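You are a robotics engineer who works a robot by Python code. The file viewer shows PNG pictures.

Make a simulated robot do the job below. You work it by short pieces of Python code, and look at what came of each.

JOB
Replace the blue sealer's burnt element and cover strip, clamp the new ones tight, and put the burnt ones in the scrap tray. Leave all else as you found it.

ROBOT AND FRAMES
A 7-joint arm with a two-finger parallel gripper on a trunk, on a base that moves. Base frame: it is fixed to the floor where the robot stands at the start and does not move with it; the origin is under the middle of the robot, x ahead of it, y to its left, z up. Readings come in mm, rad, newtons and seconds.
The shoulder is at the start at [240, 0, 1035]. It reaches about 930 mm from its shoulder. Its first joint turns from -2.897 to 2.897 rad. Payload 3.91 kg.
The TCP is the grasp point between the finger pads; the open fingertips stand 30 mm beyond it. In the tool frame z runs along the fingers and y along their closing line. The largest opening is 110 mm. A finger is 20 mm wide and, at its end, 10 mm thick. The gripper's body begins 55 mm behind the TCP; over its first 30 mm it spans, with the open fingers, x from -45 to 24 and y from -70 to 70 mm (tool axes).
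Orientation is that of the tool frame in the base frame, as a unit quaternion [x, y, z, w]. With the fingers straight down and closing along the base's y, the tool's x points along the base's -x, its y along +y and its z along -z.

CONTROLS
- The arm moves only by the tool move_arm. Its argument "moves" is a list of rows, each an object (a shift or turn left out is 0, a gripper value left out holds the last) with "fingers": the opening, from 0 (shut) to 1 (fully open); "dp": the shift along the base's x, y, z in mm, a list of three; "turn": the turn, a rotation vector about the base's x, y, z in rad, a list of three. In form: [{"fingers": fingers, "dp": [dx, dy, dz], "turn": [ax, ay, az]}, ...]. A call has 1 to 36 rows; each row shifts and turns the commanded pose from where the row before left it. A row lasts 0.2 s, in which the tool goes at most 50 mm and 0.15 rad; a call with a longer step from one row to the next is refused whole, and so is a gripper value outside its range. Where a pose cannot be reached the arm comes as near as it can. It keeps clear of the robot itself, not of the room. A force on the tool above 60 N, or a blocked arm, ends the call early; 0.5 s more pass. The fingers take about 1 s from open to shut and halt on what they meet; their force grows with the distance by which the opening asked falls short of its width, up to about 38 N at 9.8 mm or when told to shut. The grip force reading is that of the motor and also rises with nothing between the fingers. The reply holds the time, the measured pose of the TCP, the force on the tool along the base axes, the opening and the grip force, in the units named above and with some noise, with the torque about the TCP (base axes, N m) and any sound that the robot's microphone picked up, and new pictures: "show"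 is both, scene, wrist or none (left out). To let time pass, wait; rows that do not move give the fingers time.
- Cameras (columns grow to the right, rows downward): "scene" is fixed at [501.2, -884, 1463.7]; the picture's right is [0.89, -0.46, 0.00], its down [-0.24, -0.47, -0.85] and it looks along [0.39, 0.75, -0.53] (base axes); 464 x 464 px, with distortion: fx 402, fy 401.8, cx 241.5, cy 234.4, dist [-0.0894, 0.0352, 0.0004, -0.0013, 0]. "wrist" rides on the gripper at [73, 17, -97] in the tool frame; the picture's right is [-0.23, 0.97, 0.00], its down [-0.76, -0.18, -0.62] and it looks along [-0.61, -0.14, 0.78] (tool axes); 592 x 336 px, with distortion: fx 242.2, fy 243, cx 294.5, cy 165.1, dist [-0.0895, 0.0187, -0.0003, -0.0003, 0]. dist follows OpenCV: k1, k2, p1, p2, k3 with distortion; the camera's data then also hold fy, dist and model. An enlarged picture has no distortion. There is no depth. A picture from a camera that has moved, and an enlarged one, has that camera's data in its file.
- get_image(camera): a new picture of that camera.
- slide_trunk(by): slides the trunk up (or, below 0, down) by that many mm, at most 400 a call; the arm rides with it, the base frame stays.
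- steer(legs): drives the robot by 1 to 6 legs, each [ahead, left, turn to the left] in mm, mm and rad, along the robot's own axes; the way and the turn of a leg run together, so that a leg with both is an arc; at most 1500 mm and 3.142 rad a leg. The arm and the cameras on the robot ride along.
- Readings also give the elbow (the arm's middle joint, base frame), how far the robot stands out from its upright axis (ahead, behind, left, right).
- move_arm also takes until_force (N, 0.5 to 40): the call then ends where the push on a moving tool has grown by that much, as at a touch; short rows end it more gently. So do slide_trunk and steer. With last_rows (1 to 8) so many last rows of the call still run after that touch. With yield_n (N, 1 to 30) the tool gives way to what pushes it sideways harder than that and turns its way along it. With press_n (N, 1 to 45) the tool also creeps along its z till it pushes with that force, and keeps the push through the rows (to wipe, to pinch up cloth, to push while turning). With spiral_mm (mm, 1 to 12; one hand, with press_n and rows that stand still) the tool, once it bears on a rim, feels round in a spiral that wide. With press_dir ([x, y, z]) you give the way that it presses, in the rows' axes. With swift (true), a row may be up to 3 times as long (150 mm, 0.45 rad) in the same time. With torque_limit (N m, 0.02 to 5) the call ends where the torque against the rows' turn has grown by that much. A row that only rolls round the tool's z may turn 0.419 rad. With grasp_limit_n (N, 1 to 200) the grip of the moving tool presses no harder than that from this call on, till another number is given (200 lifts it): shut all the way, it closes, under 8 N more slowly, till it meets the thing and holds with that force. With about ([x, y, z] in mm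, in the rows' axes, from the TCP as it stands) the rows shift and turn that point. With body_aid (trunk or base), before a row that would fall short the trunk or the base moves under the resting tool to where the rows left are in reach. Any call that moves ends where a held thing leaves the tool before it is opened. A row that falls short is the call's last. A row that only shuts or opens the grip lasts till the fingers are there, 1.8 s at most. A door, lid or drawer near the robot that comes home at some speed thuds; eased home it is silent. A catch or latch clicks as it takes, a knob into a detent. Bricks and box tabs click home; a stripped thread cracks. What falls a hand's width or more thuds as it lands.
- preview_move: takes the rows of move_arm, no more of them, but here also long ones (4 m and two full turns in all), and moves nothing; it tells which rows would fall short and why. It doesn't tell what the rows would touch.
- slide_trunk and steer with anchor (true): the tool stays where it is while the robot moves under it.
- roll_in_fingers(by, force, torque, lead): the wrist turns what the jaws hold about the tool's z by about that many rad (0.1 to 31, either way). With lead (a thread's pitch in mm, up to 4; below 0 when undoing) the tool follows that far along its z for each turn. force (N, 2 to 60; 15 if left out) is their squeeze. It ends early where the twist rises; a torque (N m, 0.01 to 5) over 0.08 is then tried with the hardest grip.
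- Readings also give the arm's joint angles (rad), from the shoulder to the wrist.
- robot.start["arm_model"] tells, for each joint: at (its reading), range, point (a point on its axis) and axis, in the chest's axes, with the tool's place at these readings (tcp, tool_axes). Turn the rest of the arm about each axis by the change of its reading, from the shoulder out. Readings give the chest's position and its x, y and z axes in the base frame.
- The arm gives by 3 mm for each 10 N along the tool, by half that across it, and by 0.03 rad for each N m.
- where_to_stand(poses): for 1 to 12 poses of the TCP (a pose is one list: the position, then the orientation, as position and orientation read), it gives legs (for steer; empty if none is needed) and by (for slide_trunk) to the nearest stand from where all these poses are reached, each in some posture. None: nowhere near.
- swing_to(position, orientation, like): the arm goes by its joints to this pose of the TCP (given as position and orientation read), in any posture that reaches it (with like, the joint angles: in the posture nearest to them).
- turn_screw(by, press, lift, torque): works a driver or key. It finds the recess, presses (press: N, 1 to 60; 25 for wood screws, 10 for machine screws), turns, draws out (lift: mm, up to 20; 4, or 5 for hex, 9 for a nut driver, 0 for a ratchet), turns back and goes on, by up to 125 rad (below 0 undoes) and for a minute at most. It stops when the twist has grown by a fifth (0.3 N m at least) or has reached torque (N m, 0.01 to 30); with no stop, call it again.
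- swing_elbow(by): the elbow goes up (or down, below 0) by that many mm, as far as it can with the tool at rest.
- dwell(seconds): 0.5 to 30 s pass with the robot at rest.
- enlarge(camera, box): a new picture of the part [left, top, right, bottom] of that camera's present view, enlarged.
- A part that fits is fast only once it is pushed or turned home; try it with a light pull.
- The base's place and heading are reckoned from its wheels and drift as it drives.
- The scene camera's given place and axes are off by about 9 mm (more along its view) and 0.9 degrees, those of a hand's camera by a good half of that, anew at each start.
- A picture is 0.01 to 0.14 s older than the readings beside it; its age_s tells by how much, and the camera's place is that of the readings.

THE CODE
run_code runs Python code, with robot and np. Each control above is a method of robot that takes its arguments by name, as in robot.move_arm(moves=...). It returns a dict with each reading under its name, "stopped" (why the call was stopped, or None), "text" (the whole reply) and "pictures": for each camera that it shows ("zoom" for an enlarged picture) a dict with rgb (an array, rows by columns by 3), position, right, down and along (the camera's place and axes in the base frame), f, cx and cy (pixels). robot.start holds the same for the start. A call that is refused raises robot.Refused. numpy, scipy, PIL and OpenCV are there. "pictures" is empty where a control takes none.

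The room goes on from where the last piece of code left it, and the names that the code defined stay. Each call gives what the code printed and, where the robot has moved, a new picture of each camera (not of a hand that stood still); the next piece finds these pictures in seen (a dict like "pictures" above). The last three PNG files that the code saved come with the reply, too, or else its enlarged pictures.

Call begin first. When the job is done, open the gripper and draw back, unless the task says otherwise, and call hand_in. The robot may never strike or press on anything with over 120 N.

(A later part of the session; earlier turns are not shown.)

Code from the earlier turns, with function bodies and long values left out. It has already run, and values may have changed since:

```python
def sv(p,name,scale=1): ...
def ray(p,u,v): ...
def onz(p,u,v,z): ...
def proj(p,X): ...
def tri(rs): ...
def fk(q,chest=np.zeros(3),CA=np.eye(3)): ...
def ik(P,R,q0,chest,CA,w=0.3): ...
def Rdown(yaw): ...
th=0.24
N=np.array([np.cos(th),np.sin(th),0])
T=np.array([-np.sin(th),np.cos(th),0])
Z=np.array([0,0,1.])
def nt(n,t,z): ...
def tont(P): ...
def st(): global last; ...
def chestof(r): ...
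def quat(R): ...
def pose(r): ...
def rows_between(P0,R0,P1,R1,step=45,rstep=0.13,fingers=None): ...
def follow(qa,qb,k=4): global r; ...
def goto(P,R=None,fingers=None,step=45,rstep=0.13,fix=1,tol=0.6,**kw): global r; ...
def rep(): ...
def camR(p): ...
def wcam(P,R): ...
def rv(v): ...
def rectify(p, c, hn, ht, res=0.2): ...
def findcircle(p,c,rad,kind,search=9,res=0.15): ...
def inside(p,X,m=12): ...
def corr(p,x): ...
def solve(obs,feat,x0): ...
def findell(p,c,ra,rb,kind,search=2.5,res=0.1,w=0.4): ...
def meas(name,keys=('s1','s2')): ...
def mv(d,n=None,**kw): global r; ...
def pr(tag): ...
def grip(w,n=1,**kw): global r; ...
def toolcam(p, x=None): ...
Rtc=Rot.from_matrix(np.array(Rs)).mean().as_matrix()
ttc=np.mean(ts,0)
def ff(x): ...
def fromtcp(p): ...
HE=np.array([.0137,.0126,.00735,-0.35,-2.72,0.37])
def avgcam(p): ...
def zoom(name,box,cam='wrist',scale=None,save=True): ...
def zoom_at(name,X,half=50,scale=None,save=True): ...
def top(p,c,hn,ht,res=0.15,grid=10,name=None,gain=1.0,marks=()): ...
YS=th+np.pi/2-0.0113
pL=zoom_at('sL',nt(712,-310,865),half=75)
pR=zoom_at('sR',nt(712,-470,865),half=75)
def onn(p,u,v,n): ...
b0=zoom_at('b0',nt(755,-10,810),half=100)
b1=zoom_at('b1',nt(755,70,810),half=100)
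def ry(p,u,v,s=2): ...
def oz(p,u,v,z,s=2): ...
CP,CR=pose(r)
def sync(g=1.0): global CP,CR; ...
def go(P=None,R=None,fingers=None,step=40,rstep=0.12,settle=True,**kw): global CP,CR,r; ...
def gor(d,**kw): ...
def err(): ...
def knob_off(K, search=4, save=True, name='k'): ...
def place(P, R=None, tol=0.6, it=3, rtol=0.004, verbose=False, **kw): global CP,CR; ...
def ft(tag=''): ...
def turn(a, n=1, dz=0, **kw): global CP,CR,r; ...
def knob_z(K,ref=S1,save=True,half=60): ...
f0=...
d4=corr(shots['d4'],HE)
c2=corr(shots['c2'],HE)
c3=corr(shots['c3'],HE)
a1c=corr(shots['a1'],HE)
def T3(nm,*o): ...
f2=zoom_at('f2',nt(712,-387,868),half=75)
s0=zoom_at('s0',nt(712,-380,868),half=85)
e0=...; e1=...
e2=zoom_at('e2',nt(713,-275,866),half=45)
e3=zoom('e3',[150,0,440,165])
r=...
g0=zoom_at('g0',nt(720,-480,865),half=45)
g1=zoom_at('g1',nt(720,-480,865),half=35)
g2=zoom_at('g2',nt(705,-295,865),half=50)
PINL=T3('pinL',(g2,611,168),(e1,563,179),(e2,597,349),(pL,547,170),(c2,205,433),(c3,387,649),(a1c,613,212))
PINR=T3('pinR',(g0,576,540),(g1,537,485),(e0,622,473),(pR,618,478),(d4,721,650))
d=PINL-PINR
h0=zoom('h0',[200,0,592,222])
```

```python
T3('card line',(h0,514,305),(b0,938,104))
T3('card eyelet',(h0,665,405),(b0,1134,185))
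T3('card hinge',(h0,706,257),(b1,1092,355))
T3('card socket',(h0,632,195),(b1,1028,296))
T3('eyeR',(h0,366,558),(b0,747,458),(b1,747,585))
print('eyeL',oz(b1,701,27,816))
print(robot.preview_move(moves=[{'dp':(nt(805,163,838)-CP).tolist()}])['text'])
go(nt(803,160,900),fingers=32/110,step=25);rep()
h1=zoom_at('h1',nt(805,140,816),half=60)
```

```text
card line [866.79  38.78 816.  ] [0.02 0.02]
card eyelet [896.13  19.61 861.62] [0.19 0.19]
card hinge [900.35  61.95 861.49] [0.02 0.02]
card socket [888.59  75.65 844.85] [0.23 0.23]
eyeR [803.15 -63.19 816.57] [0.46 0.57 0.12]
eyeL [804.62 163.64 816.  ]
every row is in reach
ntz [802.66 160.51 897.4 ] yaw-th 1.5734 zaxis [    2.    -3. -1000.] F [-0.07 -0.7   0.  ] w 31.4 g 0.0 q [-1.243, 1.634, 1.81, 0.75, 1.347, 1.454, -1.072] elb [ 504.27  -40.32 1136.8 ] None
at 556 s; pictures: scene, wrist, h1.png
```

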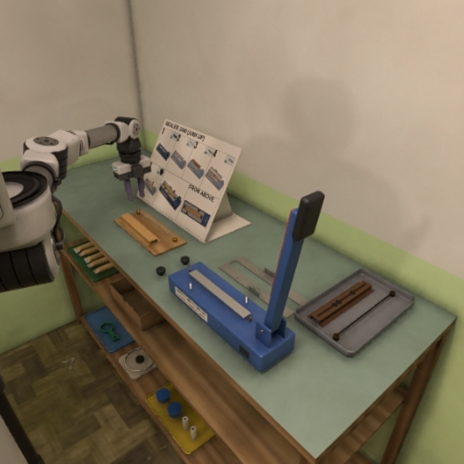

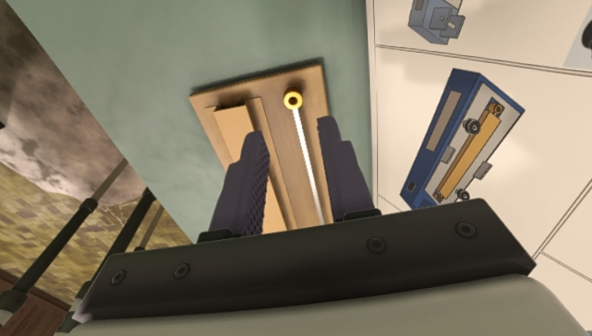

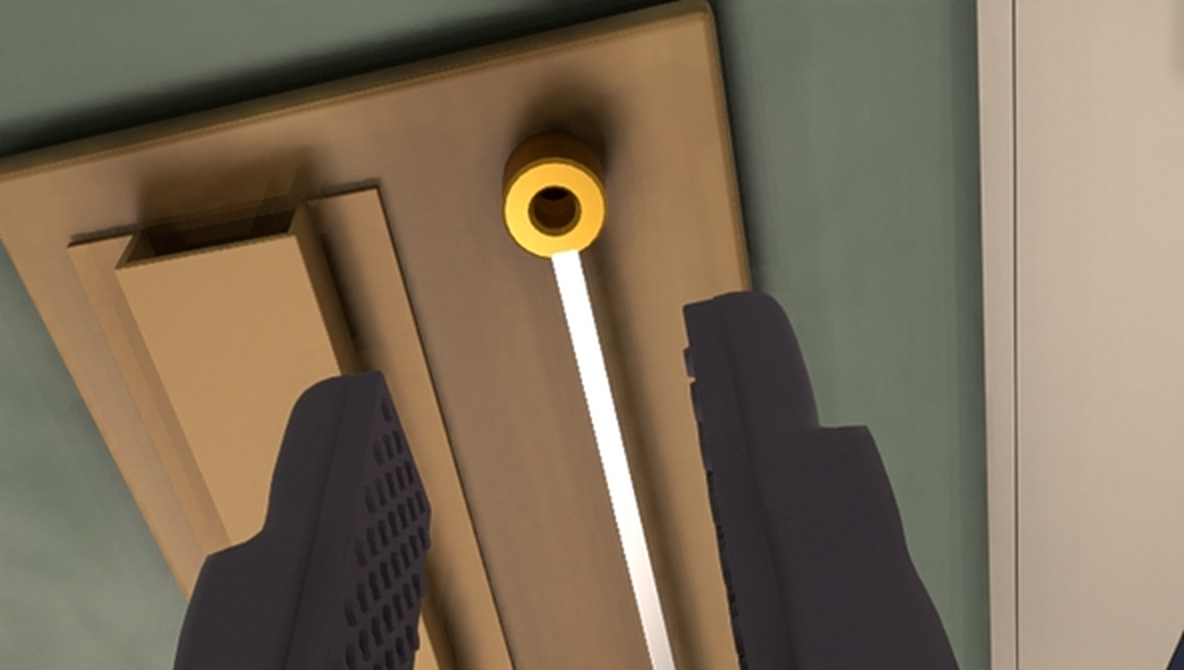

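```python
print(oz(h1,554,208,816.3))
EL=oz(h1,554,208,816.3)
YE=th+np.pi/2-0.006
place(nt(EL[0],EL[1]+3,856),Rdown(YE),step=15,it=2);rep()
h2=zoom_at('h2',nt(805,160,816),half=40,save=False)
X,sc=findell(h2,EL,3.4,3.4,'dark',search=4);print(tont(X),sc);EL=0.5*(EL+tont(X))
place(nt(EL[0],EL[1]+3,838.5),Rdown(YE),step=3,it=2,until_force=4);rep()
h3=zoom_at('h3',nt(805,150,816),half=45)
```

```text
[804.14 162.84 816.3 ]
ntz [804.38 165.44 853.7 ] yaw-th 1.5646 zaxis [   -4.     2. -1000.] F [ 0.46 -0.63  0.  ] w 31.4 g 0.0 q [-1.201, 1.566, 1.833, 0.665, 1.368, 1.408, -1.026] elb [ 517.53  -44.18 1111.2 ] None
[803.74 162.84 816.3 ] 0.9853381514549255
STOP stopped in row 6: the force on the tool changed by as much as was asked; the commanded pose now lies on the row's line, as far along as the tool got 
ntz [803.36 165.48 840.9 ] yaw-th 1.5646 zaxis [   -4.     2. -1000.] F [-0.17  0.56  1.1 ] w 31.4 g 0.0 q [-1.189, 1.543, 1.838, 0.639, 1.375, 1.393, -1.012] elb [ 518.19  -49.08 1104.6 ] stopped in row 6: the force on the tool changed by as much as was asked; the commanded pose now lies on the row's line, as far along as the tool got
at 562 s; pictures: scene, wrist, h3.png
```

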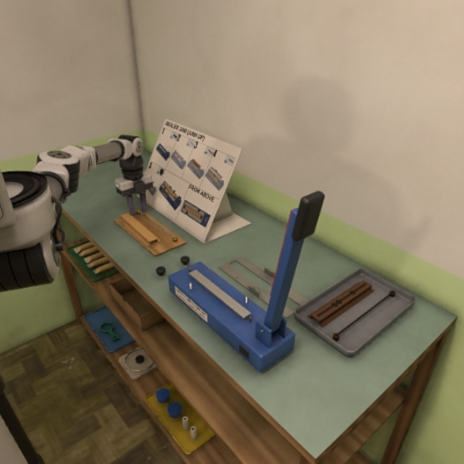

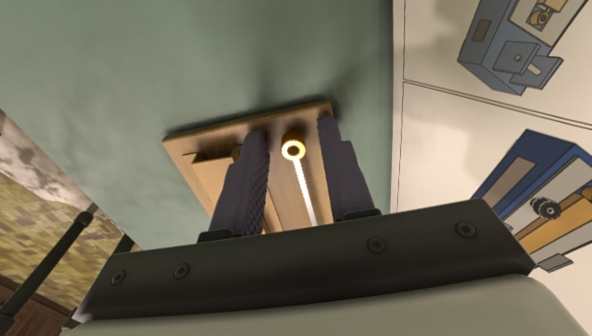

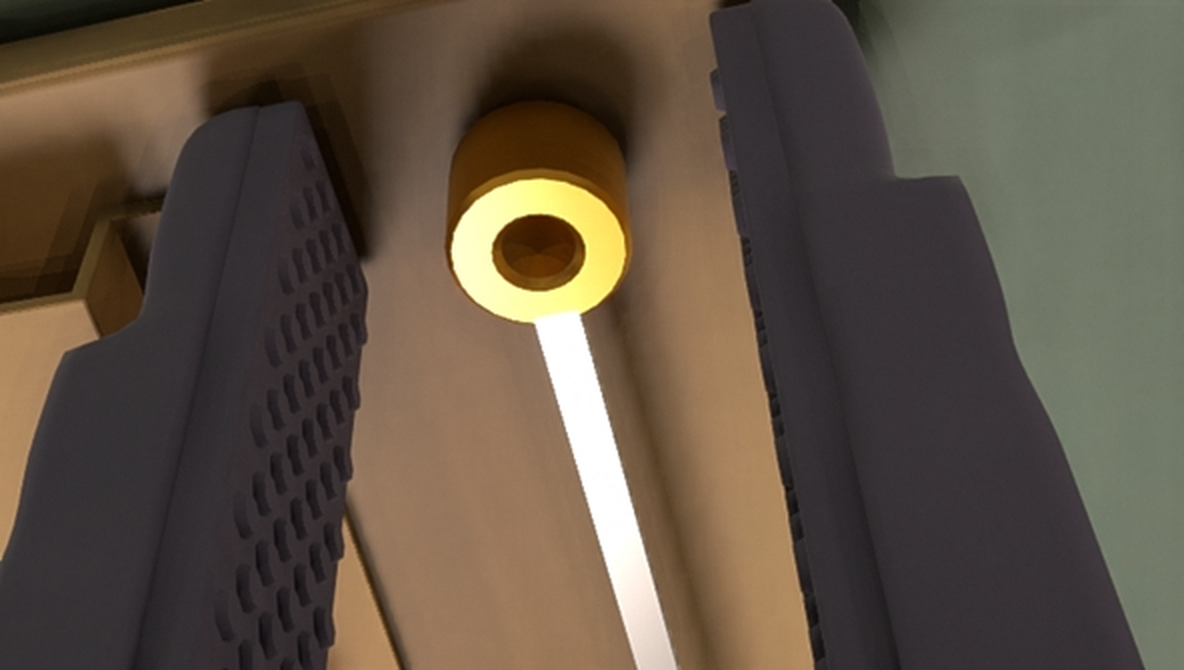

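```python
def tcam(p):
    q={k:p[k] for k in ('f','cx','cy','rgb')};q['position']=ttc.copy();q['right'],q['down'],q['along']=Rtc.T
    return corr(q,HE)
def tz(p,u,v,z,s=2):return onz(tcam(p),(u+.5)/s-.5,(v+.5)/s-.5,z)
for z in (20,22,24.6):
    a=tz(h3,447,252,z);b=tz(h3,631,248,z);print(z,tz(h3,538,251,z),np.linalg.norm(a-b))
print('old', [ (z,tz(e3,576,575,z),np.linalg.norm(tz(e3,531,577,z)-tz(e3,620,573,z))) for z in (20,22,24)])
r=robot.dwell(seconds=1);ft()
zoom('sc',[100,170,180,250],cam='scene')
```

```text
20 [-2.37  0.11 20.  ] 14.468931468238805
22 [-3.7  -0.18 22.  ] 14.71877830690528
24.6 [-5.44 -0.56 24.6 ] 15.043579197171699
old [(20, array([ 4.86,  0.44, 20.  ]), np.float64(13.152805753777145)), (22, array([ 3.65,  0.15, 22.  ]), np.float64(13.379925976468709)), (24, array([ 2.44, -0.13, 24.  ]), np.float64(13.607046199160276))]
 P [803.46 165.46 841.  ] F [-0.03 -0.12  0.66] M [-0.01  0.    0.  ] w 31.4 g 0.0 q7 -1.012
at 563 s; pictures: scene, wrist, sc.png
```

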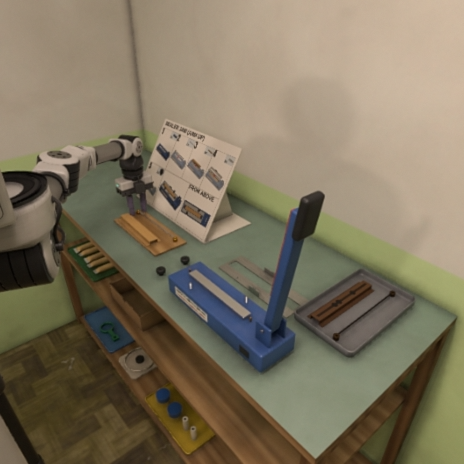

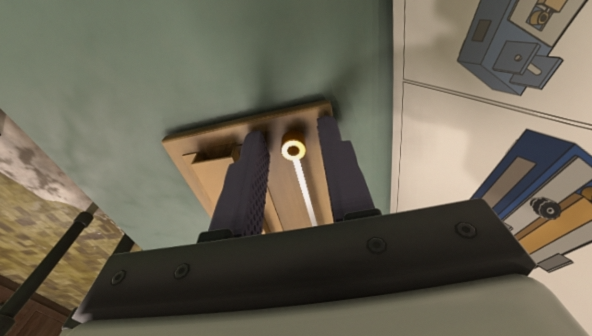

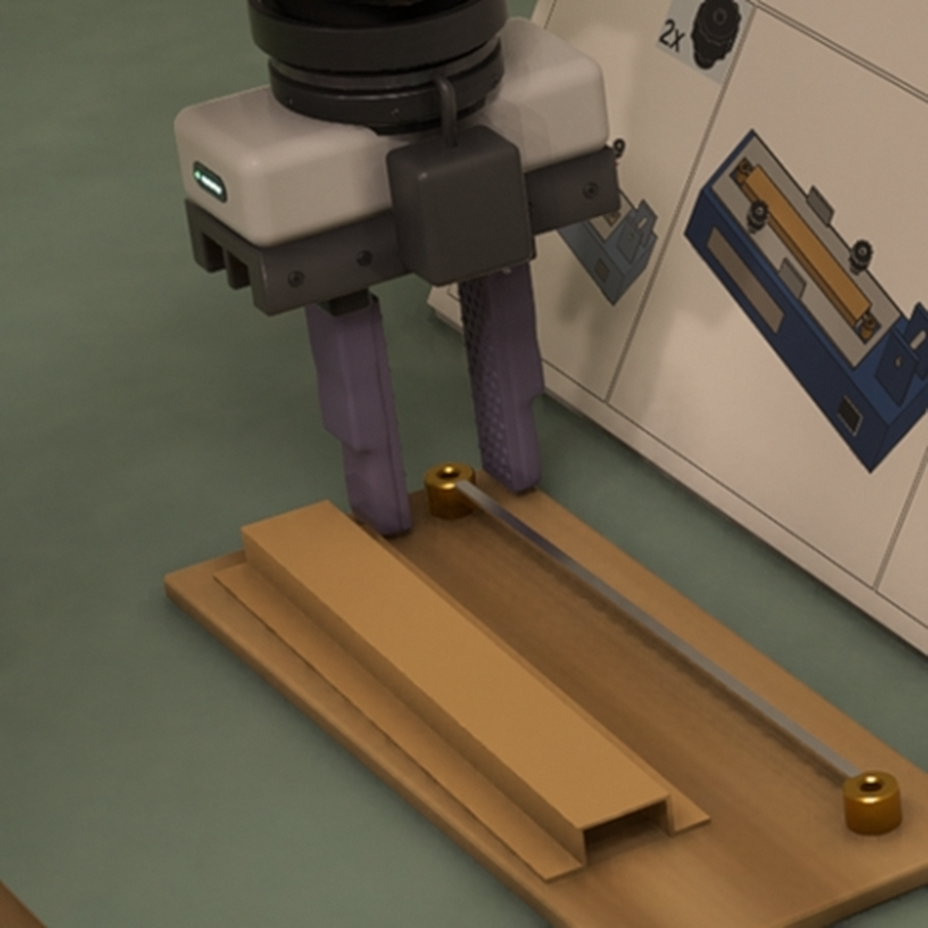

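```python
gor((0,0,2));ft()
h4=zoom_at('h4',pose(r)[0]-Z*22-T*10,half=45)
grip(0,3);r=robot.dwell(seconds=0.6);ft('grip')
h5=zoom_at('h5',pose(r)[0]-Z*22-T*10,half=45)
```

```text
P [802.71 165.33 843.4 ] F [-0.37 -0.08 -0.11] M [-0.01 -0.03 -0.01] w 31.4 g 0.0 q7 -1.016 
grip P [802.56 165.57 843.4 ] F [ 0.2  -0.03  0.15] M [0.01 0.02 0.  ] w 13.8 g 38.4 q7 -1.011
at 565 s; pictures: scene, wrist, h4.png, h5.png
```

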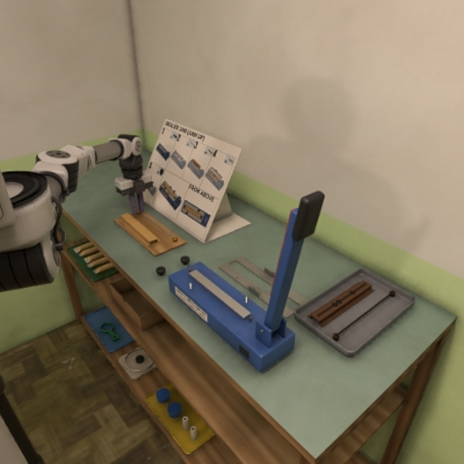

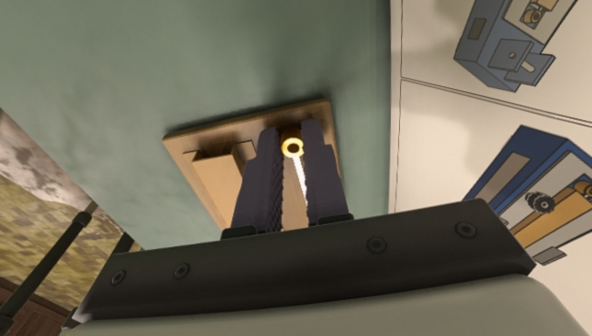

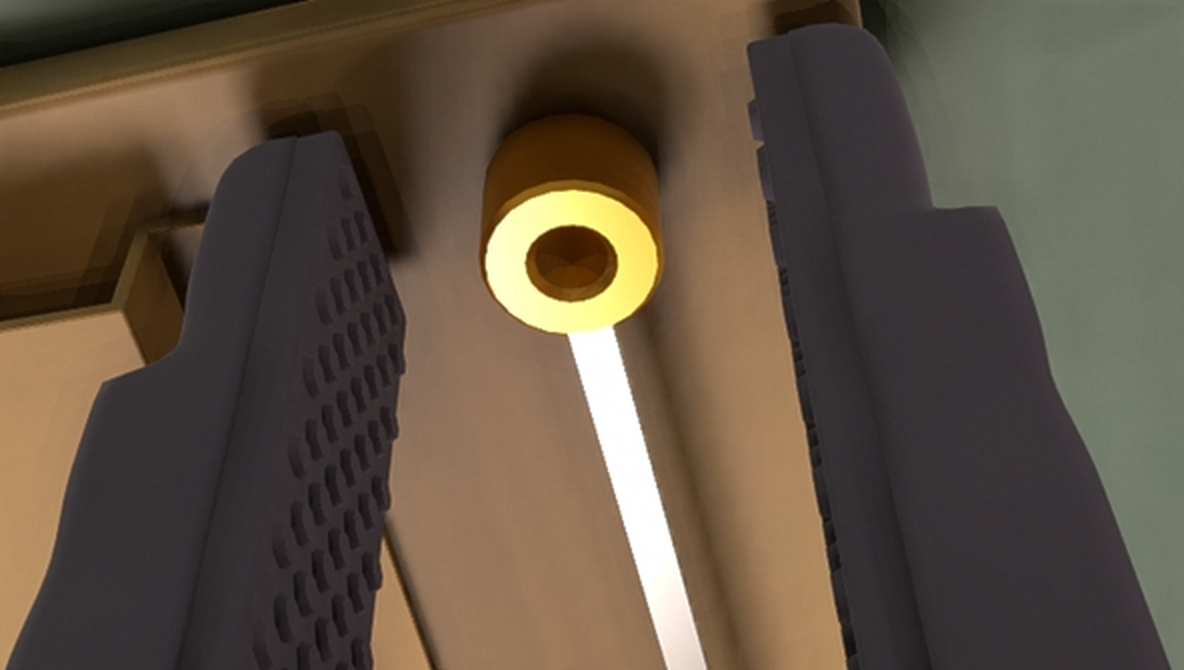

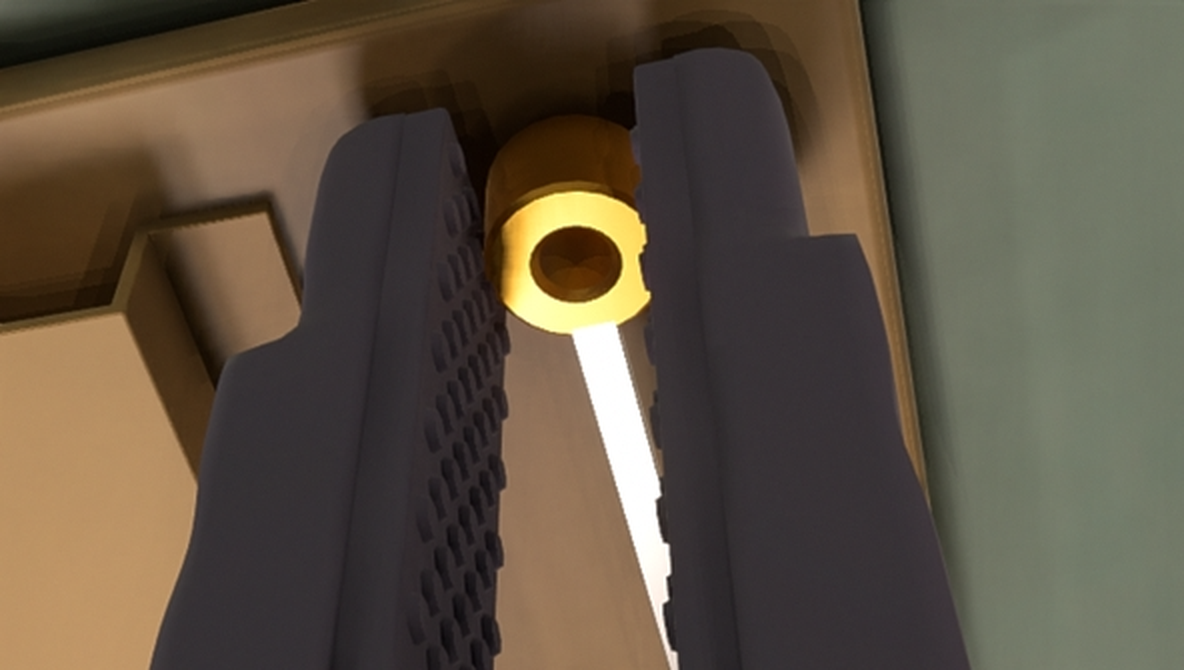

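```python
gor((0,0,12),step=3);ft();gor((0,0,75),step=15);ft()
zoom('sc0',[100,160,200,260],cam='scene')
go(nt(760,-100,935),Rdown(th+np.pi/2-0.0095),step=30,settle=False)
go(nt(713,-271,935),step=25);place(nt(713,-271.2,920),it=1);rep()
sc1=zoom('sc1',[215,270,293,348],cam='scene')
i0=zoom_at('i0',pose(r)[0]-Z*35-T*10,half=45)
```

```text
P [804.01 166.04 854.6 ] F [-0.15 -0.37 -0.21] M [ 0.04 -0.01  0.01] w 13.8 g 38.4 q7 -1.021 
 P [805.55 164.33 928.5 ] F [ 0.    0.46 -0.73] M [0.   0.   0.01] w 13.8 g 38.2 q7 -1.033 
ntz [ 713.88 -270.44  918.4 ] yaw-th 1.5646 zaxis [    4.    -5. -1000.] F [ 0.34  0.54 -0.3 ] w 13.8 g 37.8 q [-1.381, 1.88, 1.717, 2.244, 1.412, 1.264, -2.395] elb [ 456.71  -36.1  1226.7 ] None
at 576 s; pictures: scene, wrist, sc0.png, sc1.png, i0.png
```

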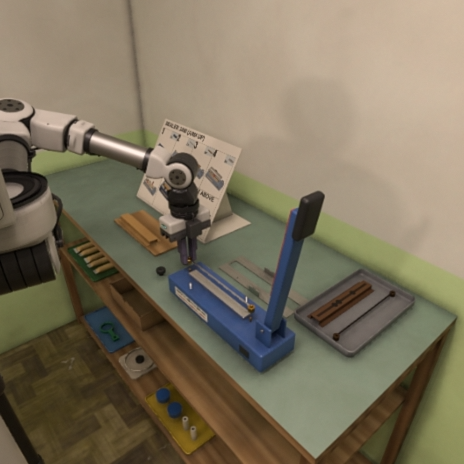

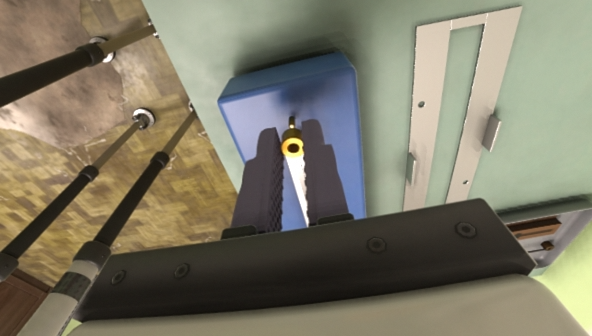

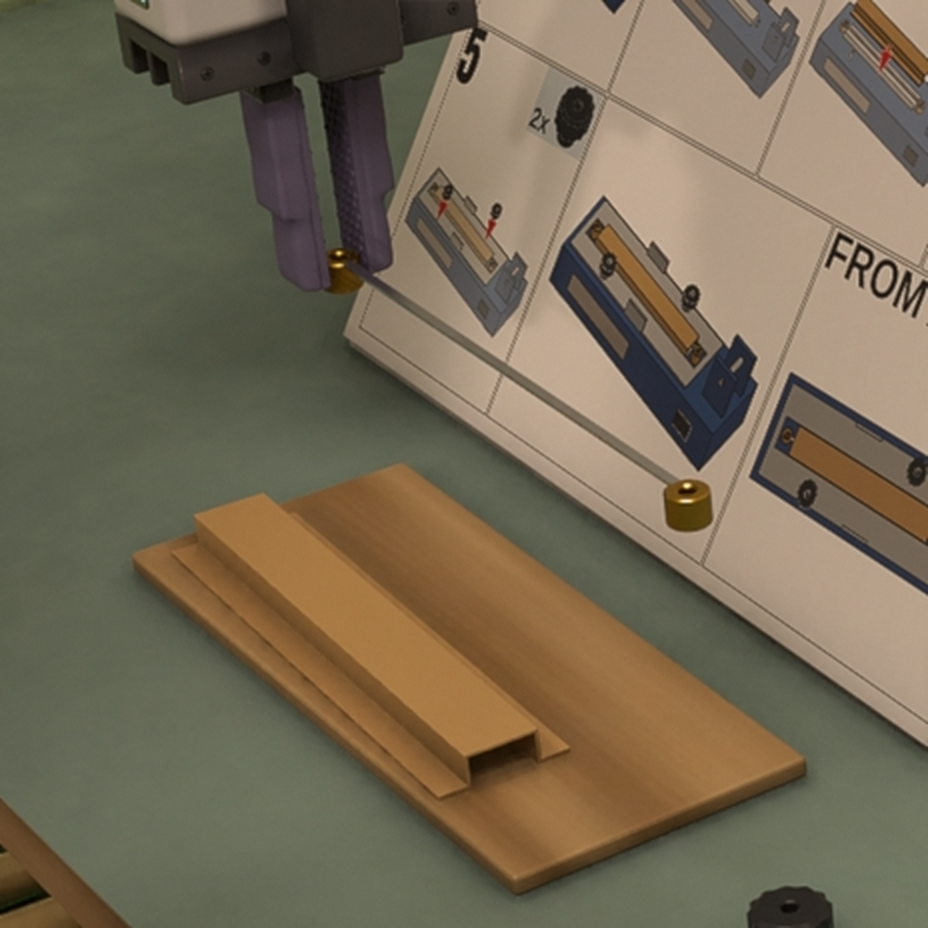

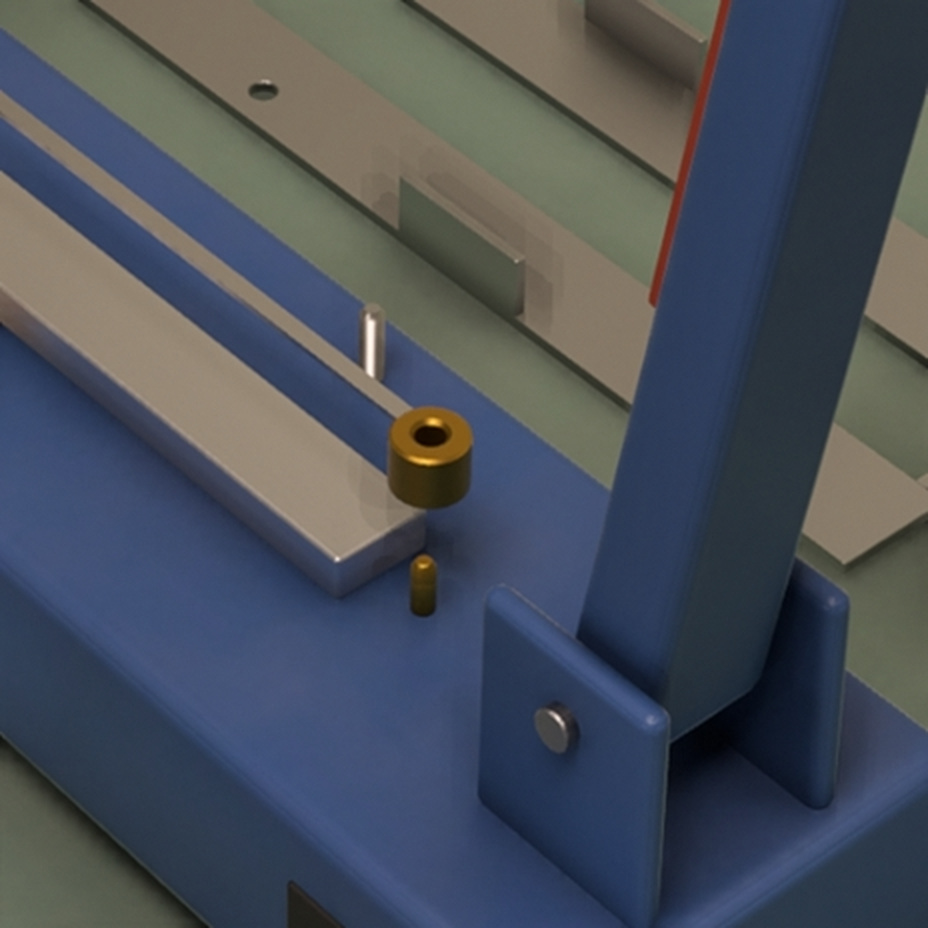

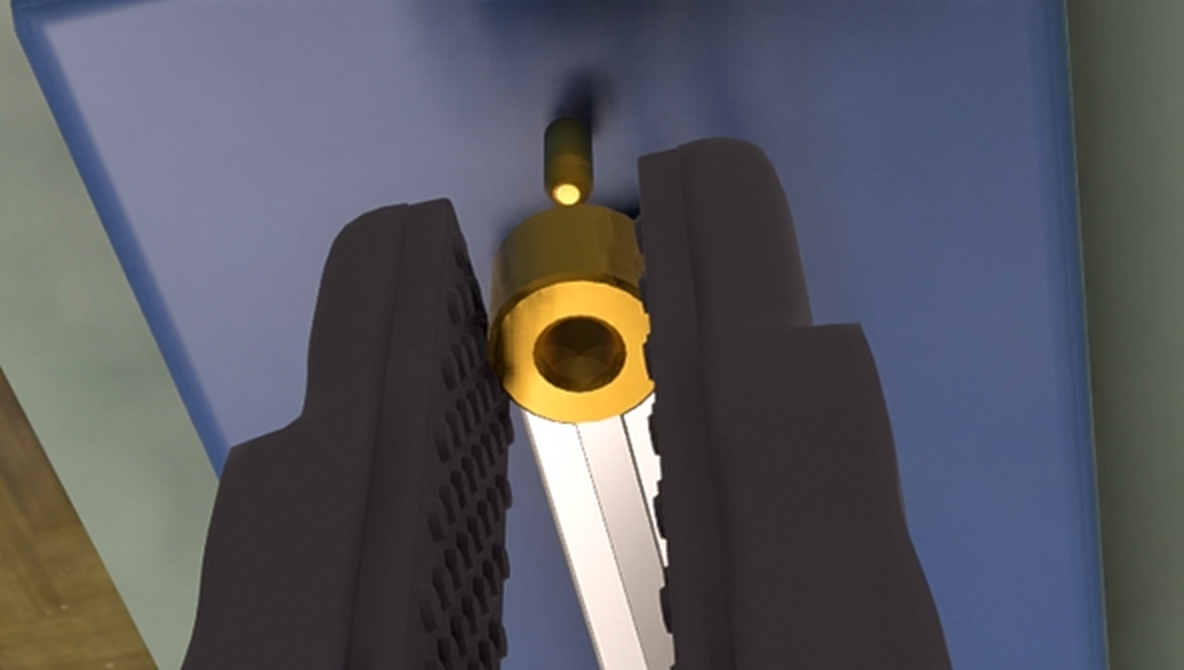

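```python
ZE=22.3
def near_off(p,eye,pin):
    P,R=p['tcp'];e=tz(p,*eye,ZE);Ew=tont(P+R@e)
    o,d=ray(tcam(p),(pin[0]+.5)/2-.5,(pin[1]+.5)/2-.5);o=P+R@o;d=R@d
    Pw=tont(o+d*(866.4-o[2])/d[2]);print('eye tool',e,'eye',Ew,'pin',Pw,'eye-pin',Ew-Pw);return Ew-Pw
def far_off(sc,eye,pin,dt):
    q=dict(sc);o,d=ry(q,*pin);X=nt(*PINR);q['position']=o+(X-o)-d*((X-o)@d)
    o,d=ry(q,*eye);E=tont(o+d*((PINR[1]+dt)-o@T)/(d@T));print('far eye-pin',E-PINR);return E-PINR
dn=near_off(i0,(580,353),(568,193))
df=far_off(sc1,(431,432),(424,562),dn[1])
print(far_off(sc1,(431,432),(424,562),dn[1]+1)-df)
print('ribbon',tz(i0,578,426,ZE),tz(i0,646,668,ZE),tz(i0,622,416,ZE),tz(i0,664,560,ZE))
```

```text
eye tool [-2.23  0.2  22.3 ] eye [ 714.14 -272.78  896.11] pin [ 713.02 -274.58  866.4 ] eye-pin [ 1.12  1.81 29.71]
far eye-pin [ 2.84  1.81 28.59]
far eye-pin [ 3.77  2.81 27.35]
[ 0.92  1.   -1.24]
ribbon [-9.19 -1.6  22.3 ] [-37.32  -1.83  22.3 ] [-9.05  2.12 22.3 ] [-25.     2.37  22.3 ]
at 576 s; pictures: none, as the robot has not moved
```

```python
def nudge(d=(0,0,0),yaw=0,pitch=0,roll=0,step=3,**kw):
    # pitch about N, roll about T, all about the TCP
    return go(CP+nt(*d),rv(Z*yaw+N*pitch+T*roll)@CR,step=step,**kw)
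nudge((-1.1,-1.8,0),yaw=-0.0076);rep()
sc1=zoom('sc1',[215,270,293,348],cam='scene')
i0=zoom_at('i0',pose(r)[0]-Z*35-T*10,half=45)
```

```text
ntz [ 711.44 -272.83  919.2 ] yaw-th 1.5562 zaxis [    2.    -3. -1000.] F [ 0.53  0.08 -0.5 ] w 13.8 g 37.7 q [-1.381, 1.881, 1.714, 2.255, 1.412, 1.264, -2.396] elb [ 452.35  -37.09 1226.5 ] None
at 577 s; pictures: scene, wrist, sc1.png, i0.png
```

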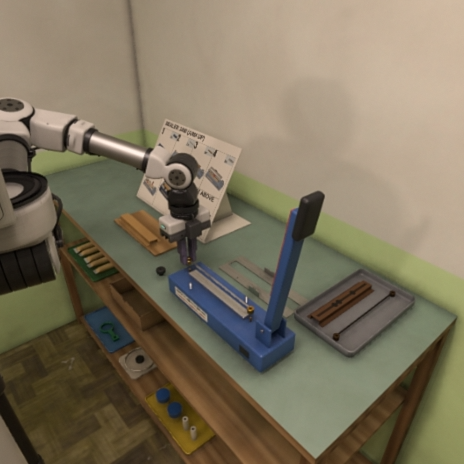

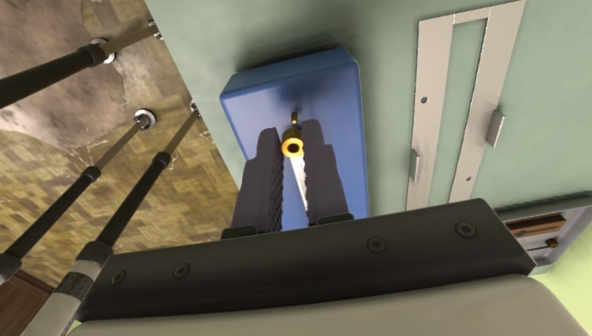

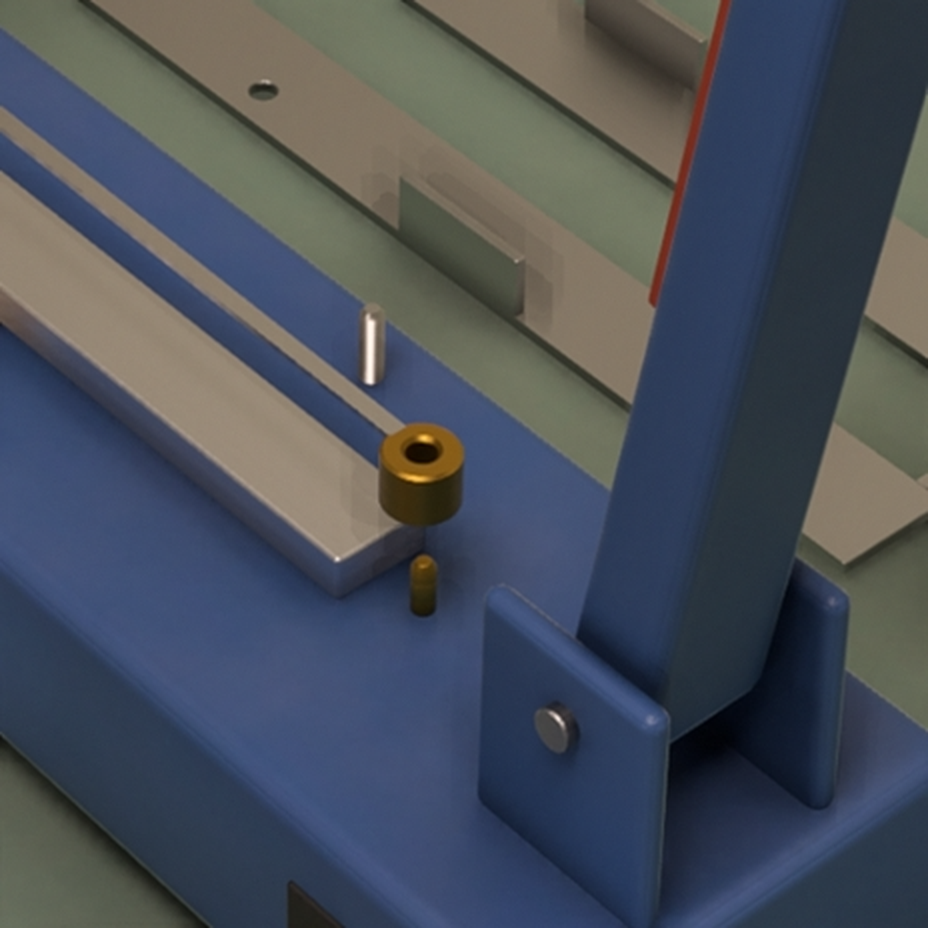

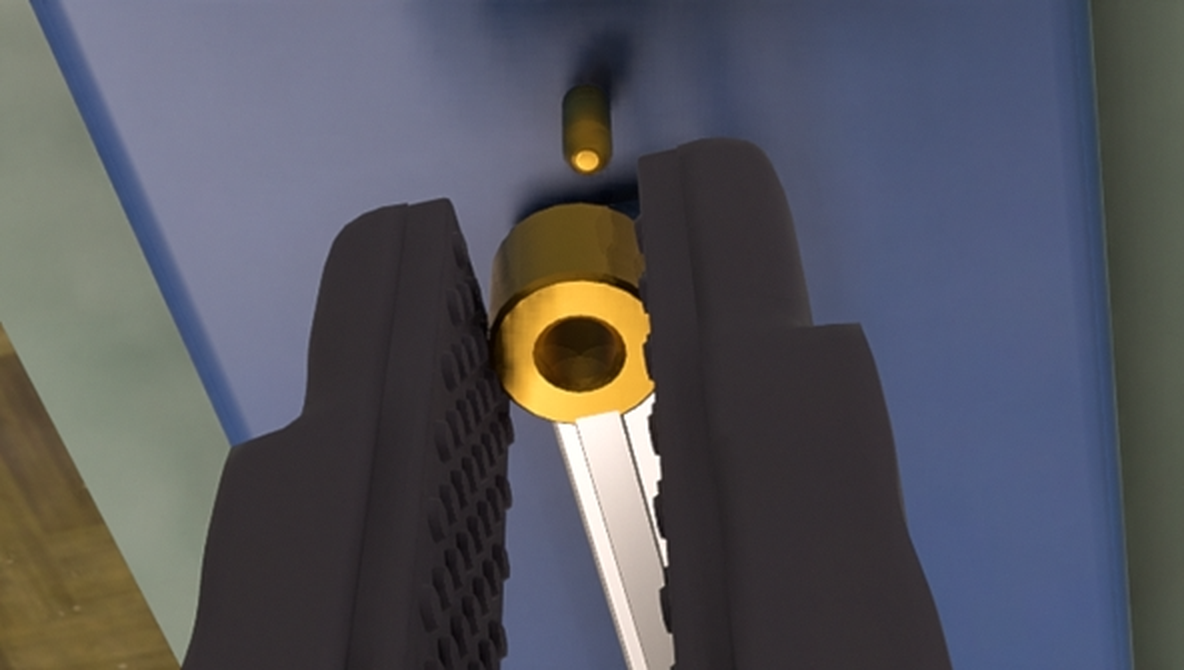

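```python
dn=near_off(i0,(580,353),(587,159))
df=far_off(sc1,(422,450),(424,562),dn[1])
nudge((-0.6*dn[0],-0.6*dn[1],-13),yaw=-0.6*(df[0]-dn[0])/225,step=2);rep()
sc1=zoom('sc1',[215,270,293,348],cam='scene')
sc2=zoom('sc2',[155,230,233,308],cam='scene')
i0=zoom_at('i0',pose(r)[0]-Z*35-T*10,half=45)
```

```text
eye tool [-2.23  0.2  22.3 ] eye [ 711.66 -275.14  896.91] pin [ 712.96 -274.3   866.4 ] eye-pin [-1.31 -0.83 30.51]
far eye-pin [-1.7  -0.83 28.84]
ntz [ 712.87 -272.05  903.9 ] yaw-th 1.5562 zaxis [    2.    -3. -1000.] F [-0.44  0.31 -0.2 ] w 13.8 g 37.9 q [-1.368, 1.864, 1.751, 2.251, 1.449, 1.246, -2.405] elb [ 459.43  -37.17 1220.4 ] None
at 579 s; pictures: scene, wrist, sc1.png, sc2.png, i0.png
```

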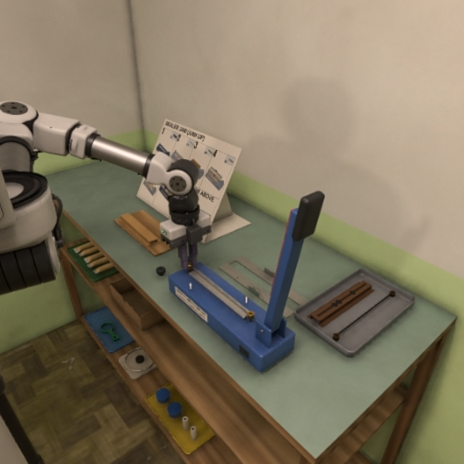

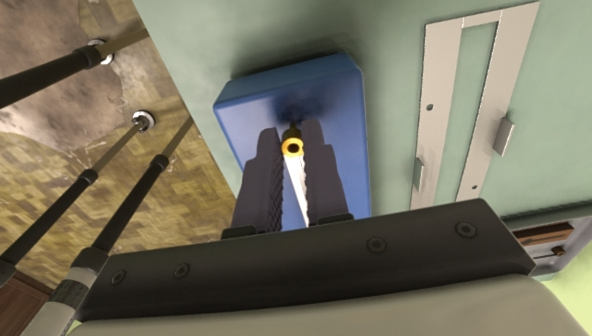

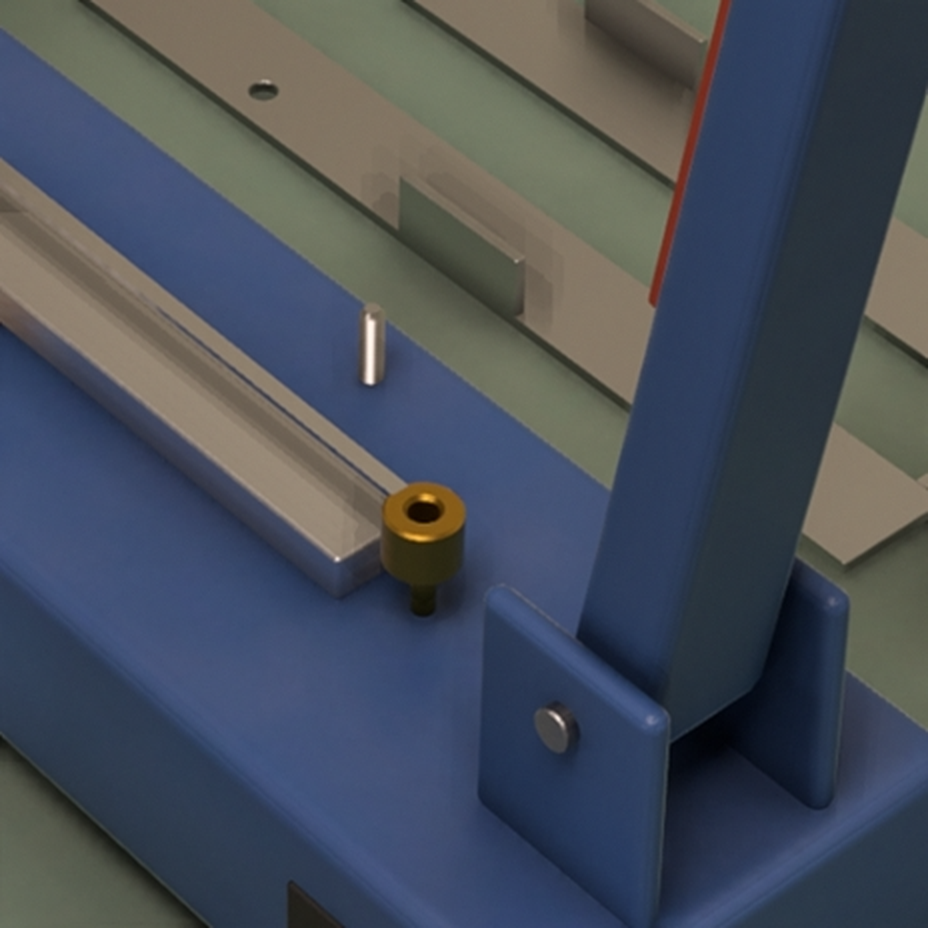

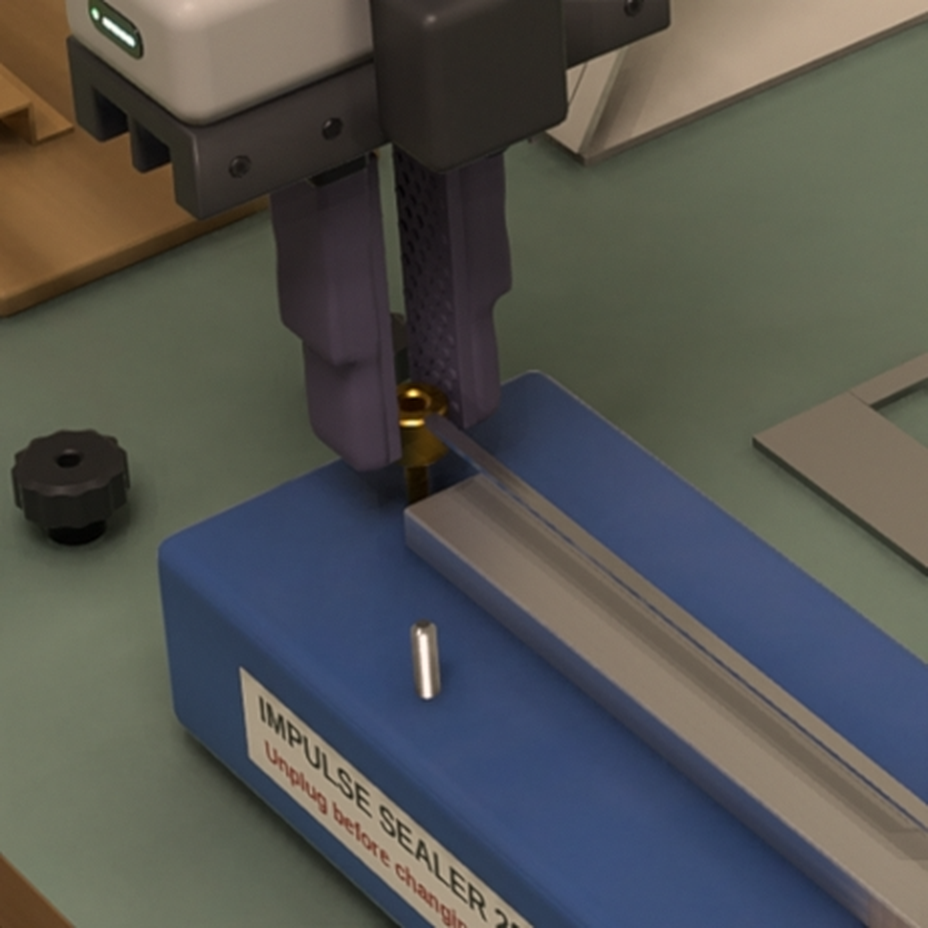

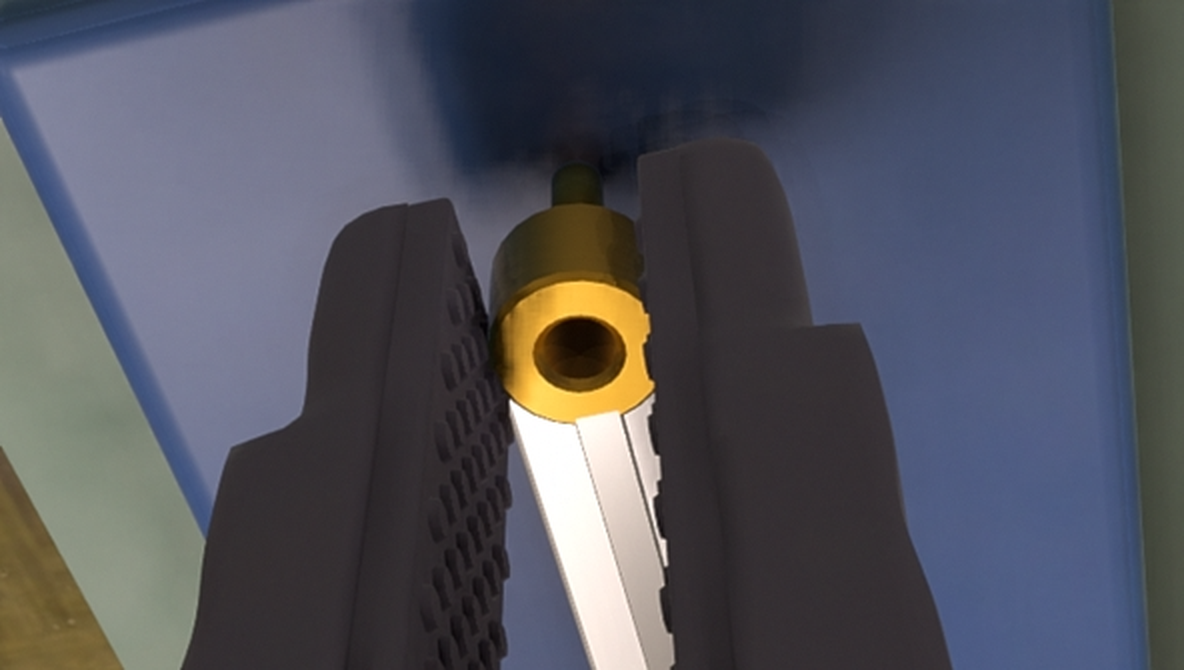

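```python
ok=nudge((0,0,-9),step=1,until_force=4);r=robot.dwell(seconds=0.5);ft()
sc1=zoom('sc1',[215,270,293,348],cam='scene')
sc2=zoom('sc2',[155,230,233,308],cam='scene')
i0=zoom_at('i0',pose(r)[0]-Z*30-T*10,half=45)
```

```text
STOP stopped in row 7: the force on the tool changed by as much as was asked; the commanded pose now lies on the row's line, as far along as the tool got 
 P [ 713.09 -272.41  901.2 ] F [ 0.65  0.13 -0.59] M [ 0.1 -0.   0.1] w 13.8 g 38.0 q7 -2.41
at 582 s; pictures: scene, wrist, sc1.png, sc2.png, i0.png
```

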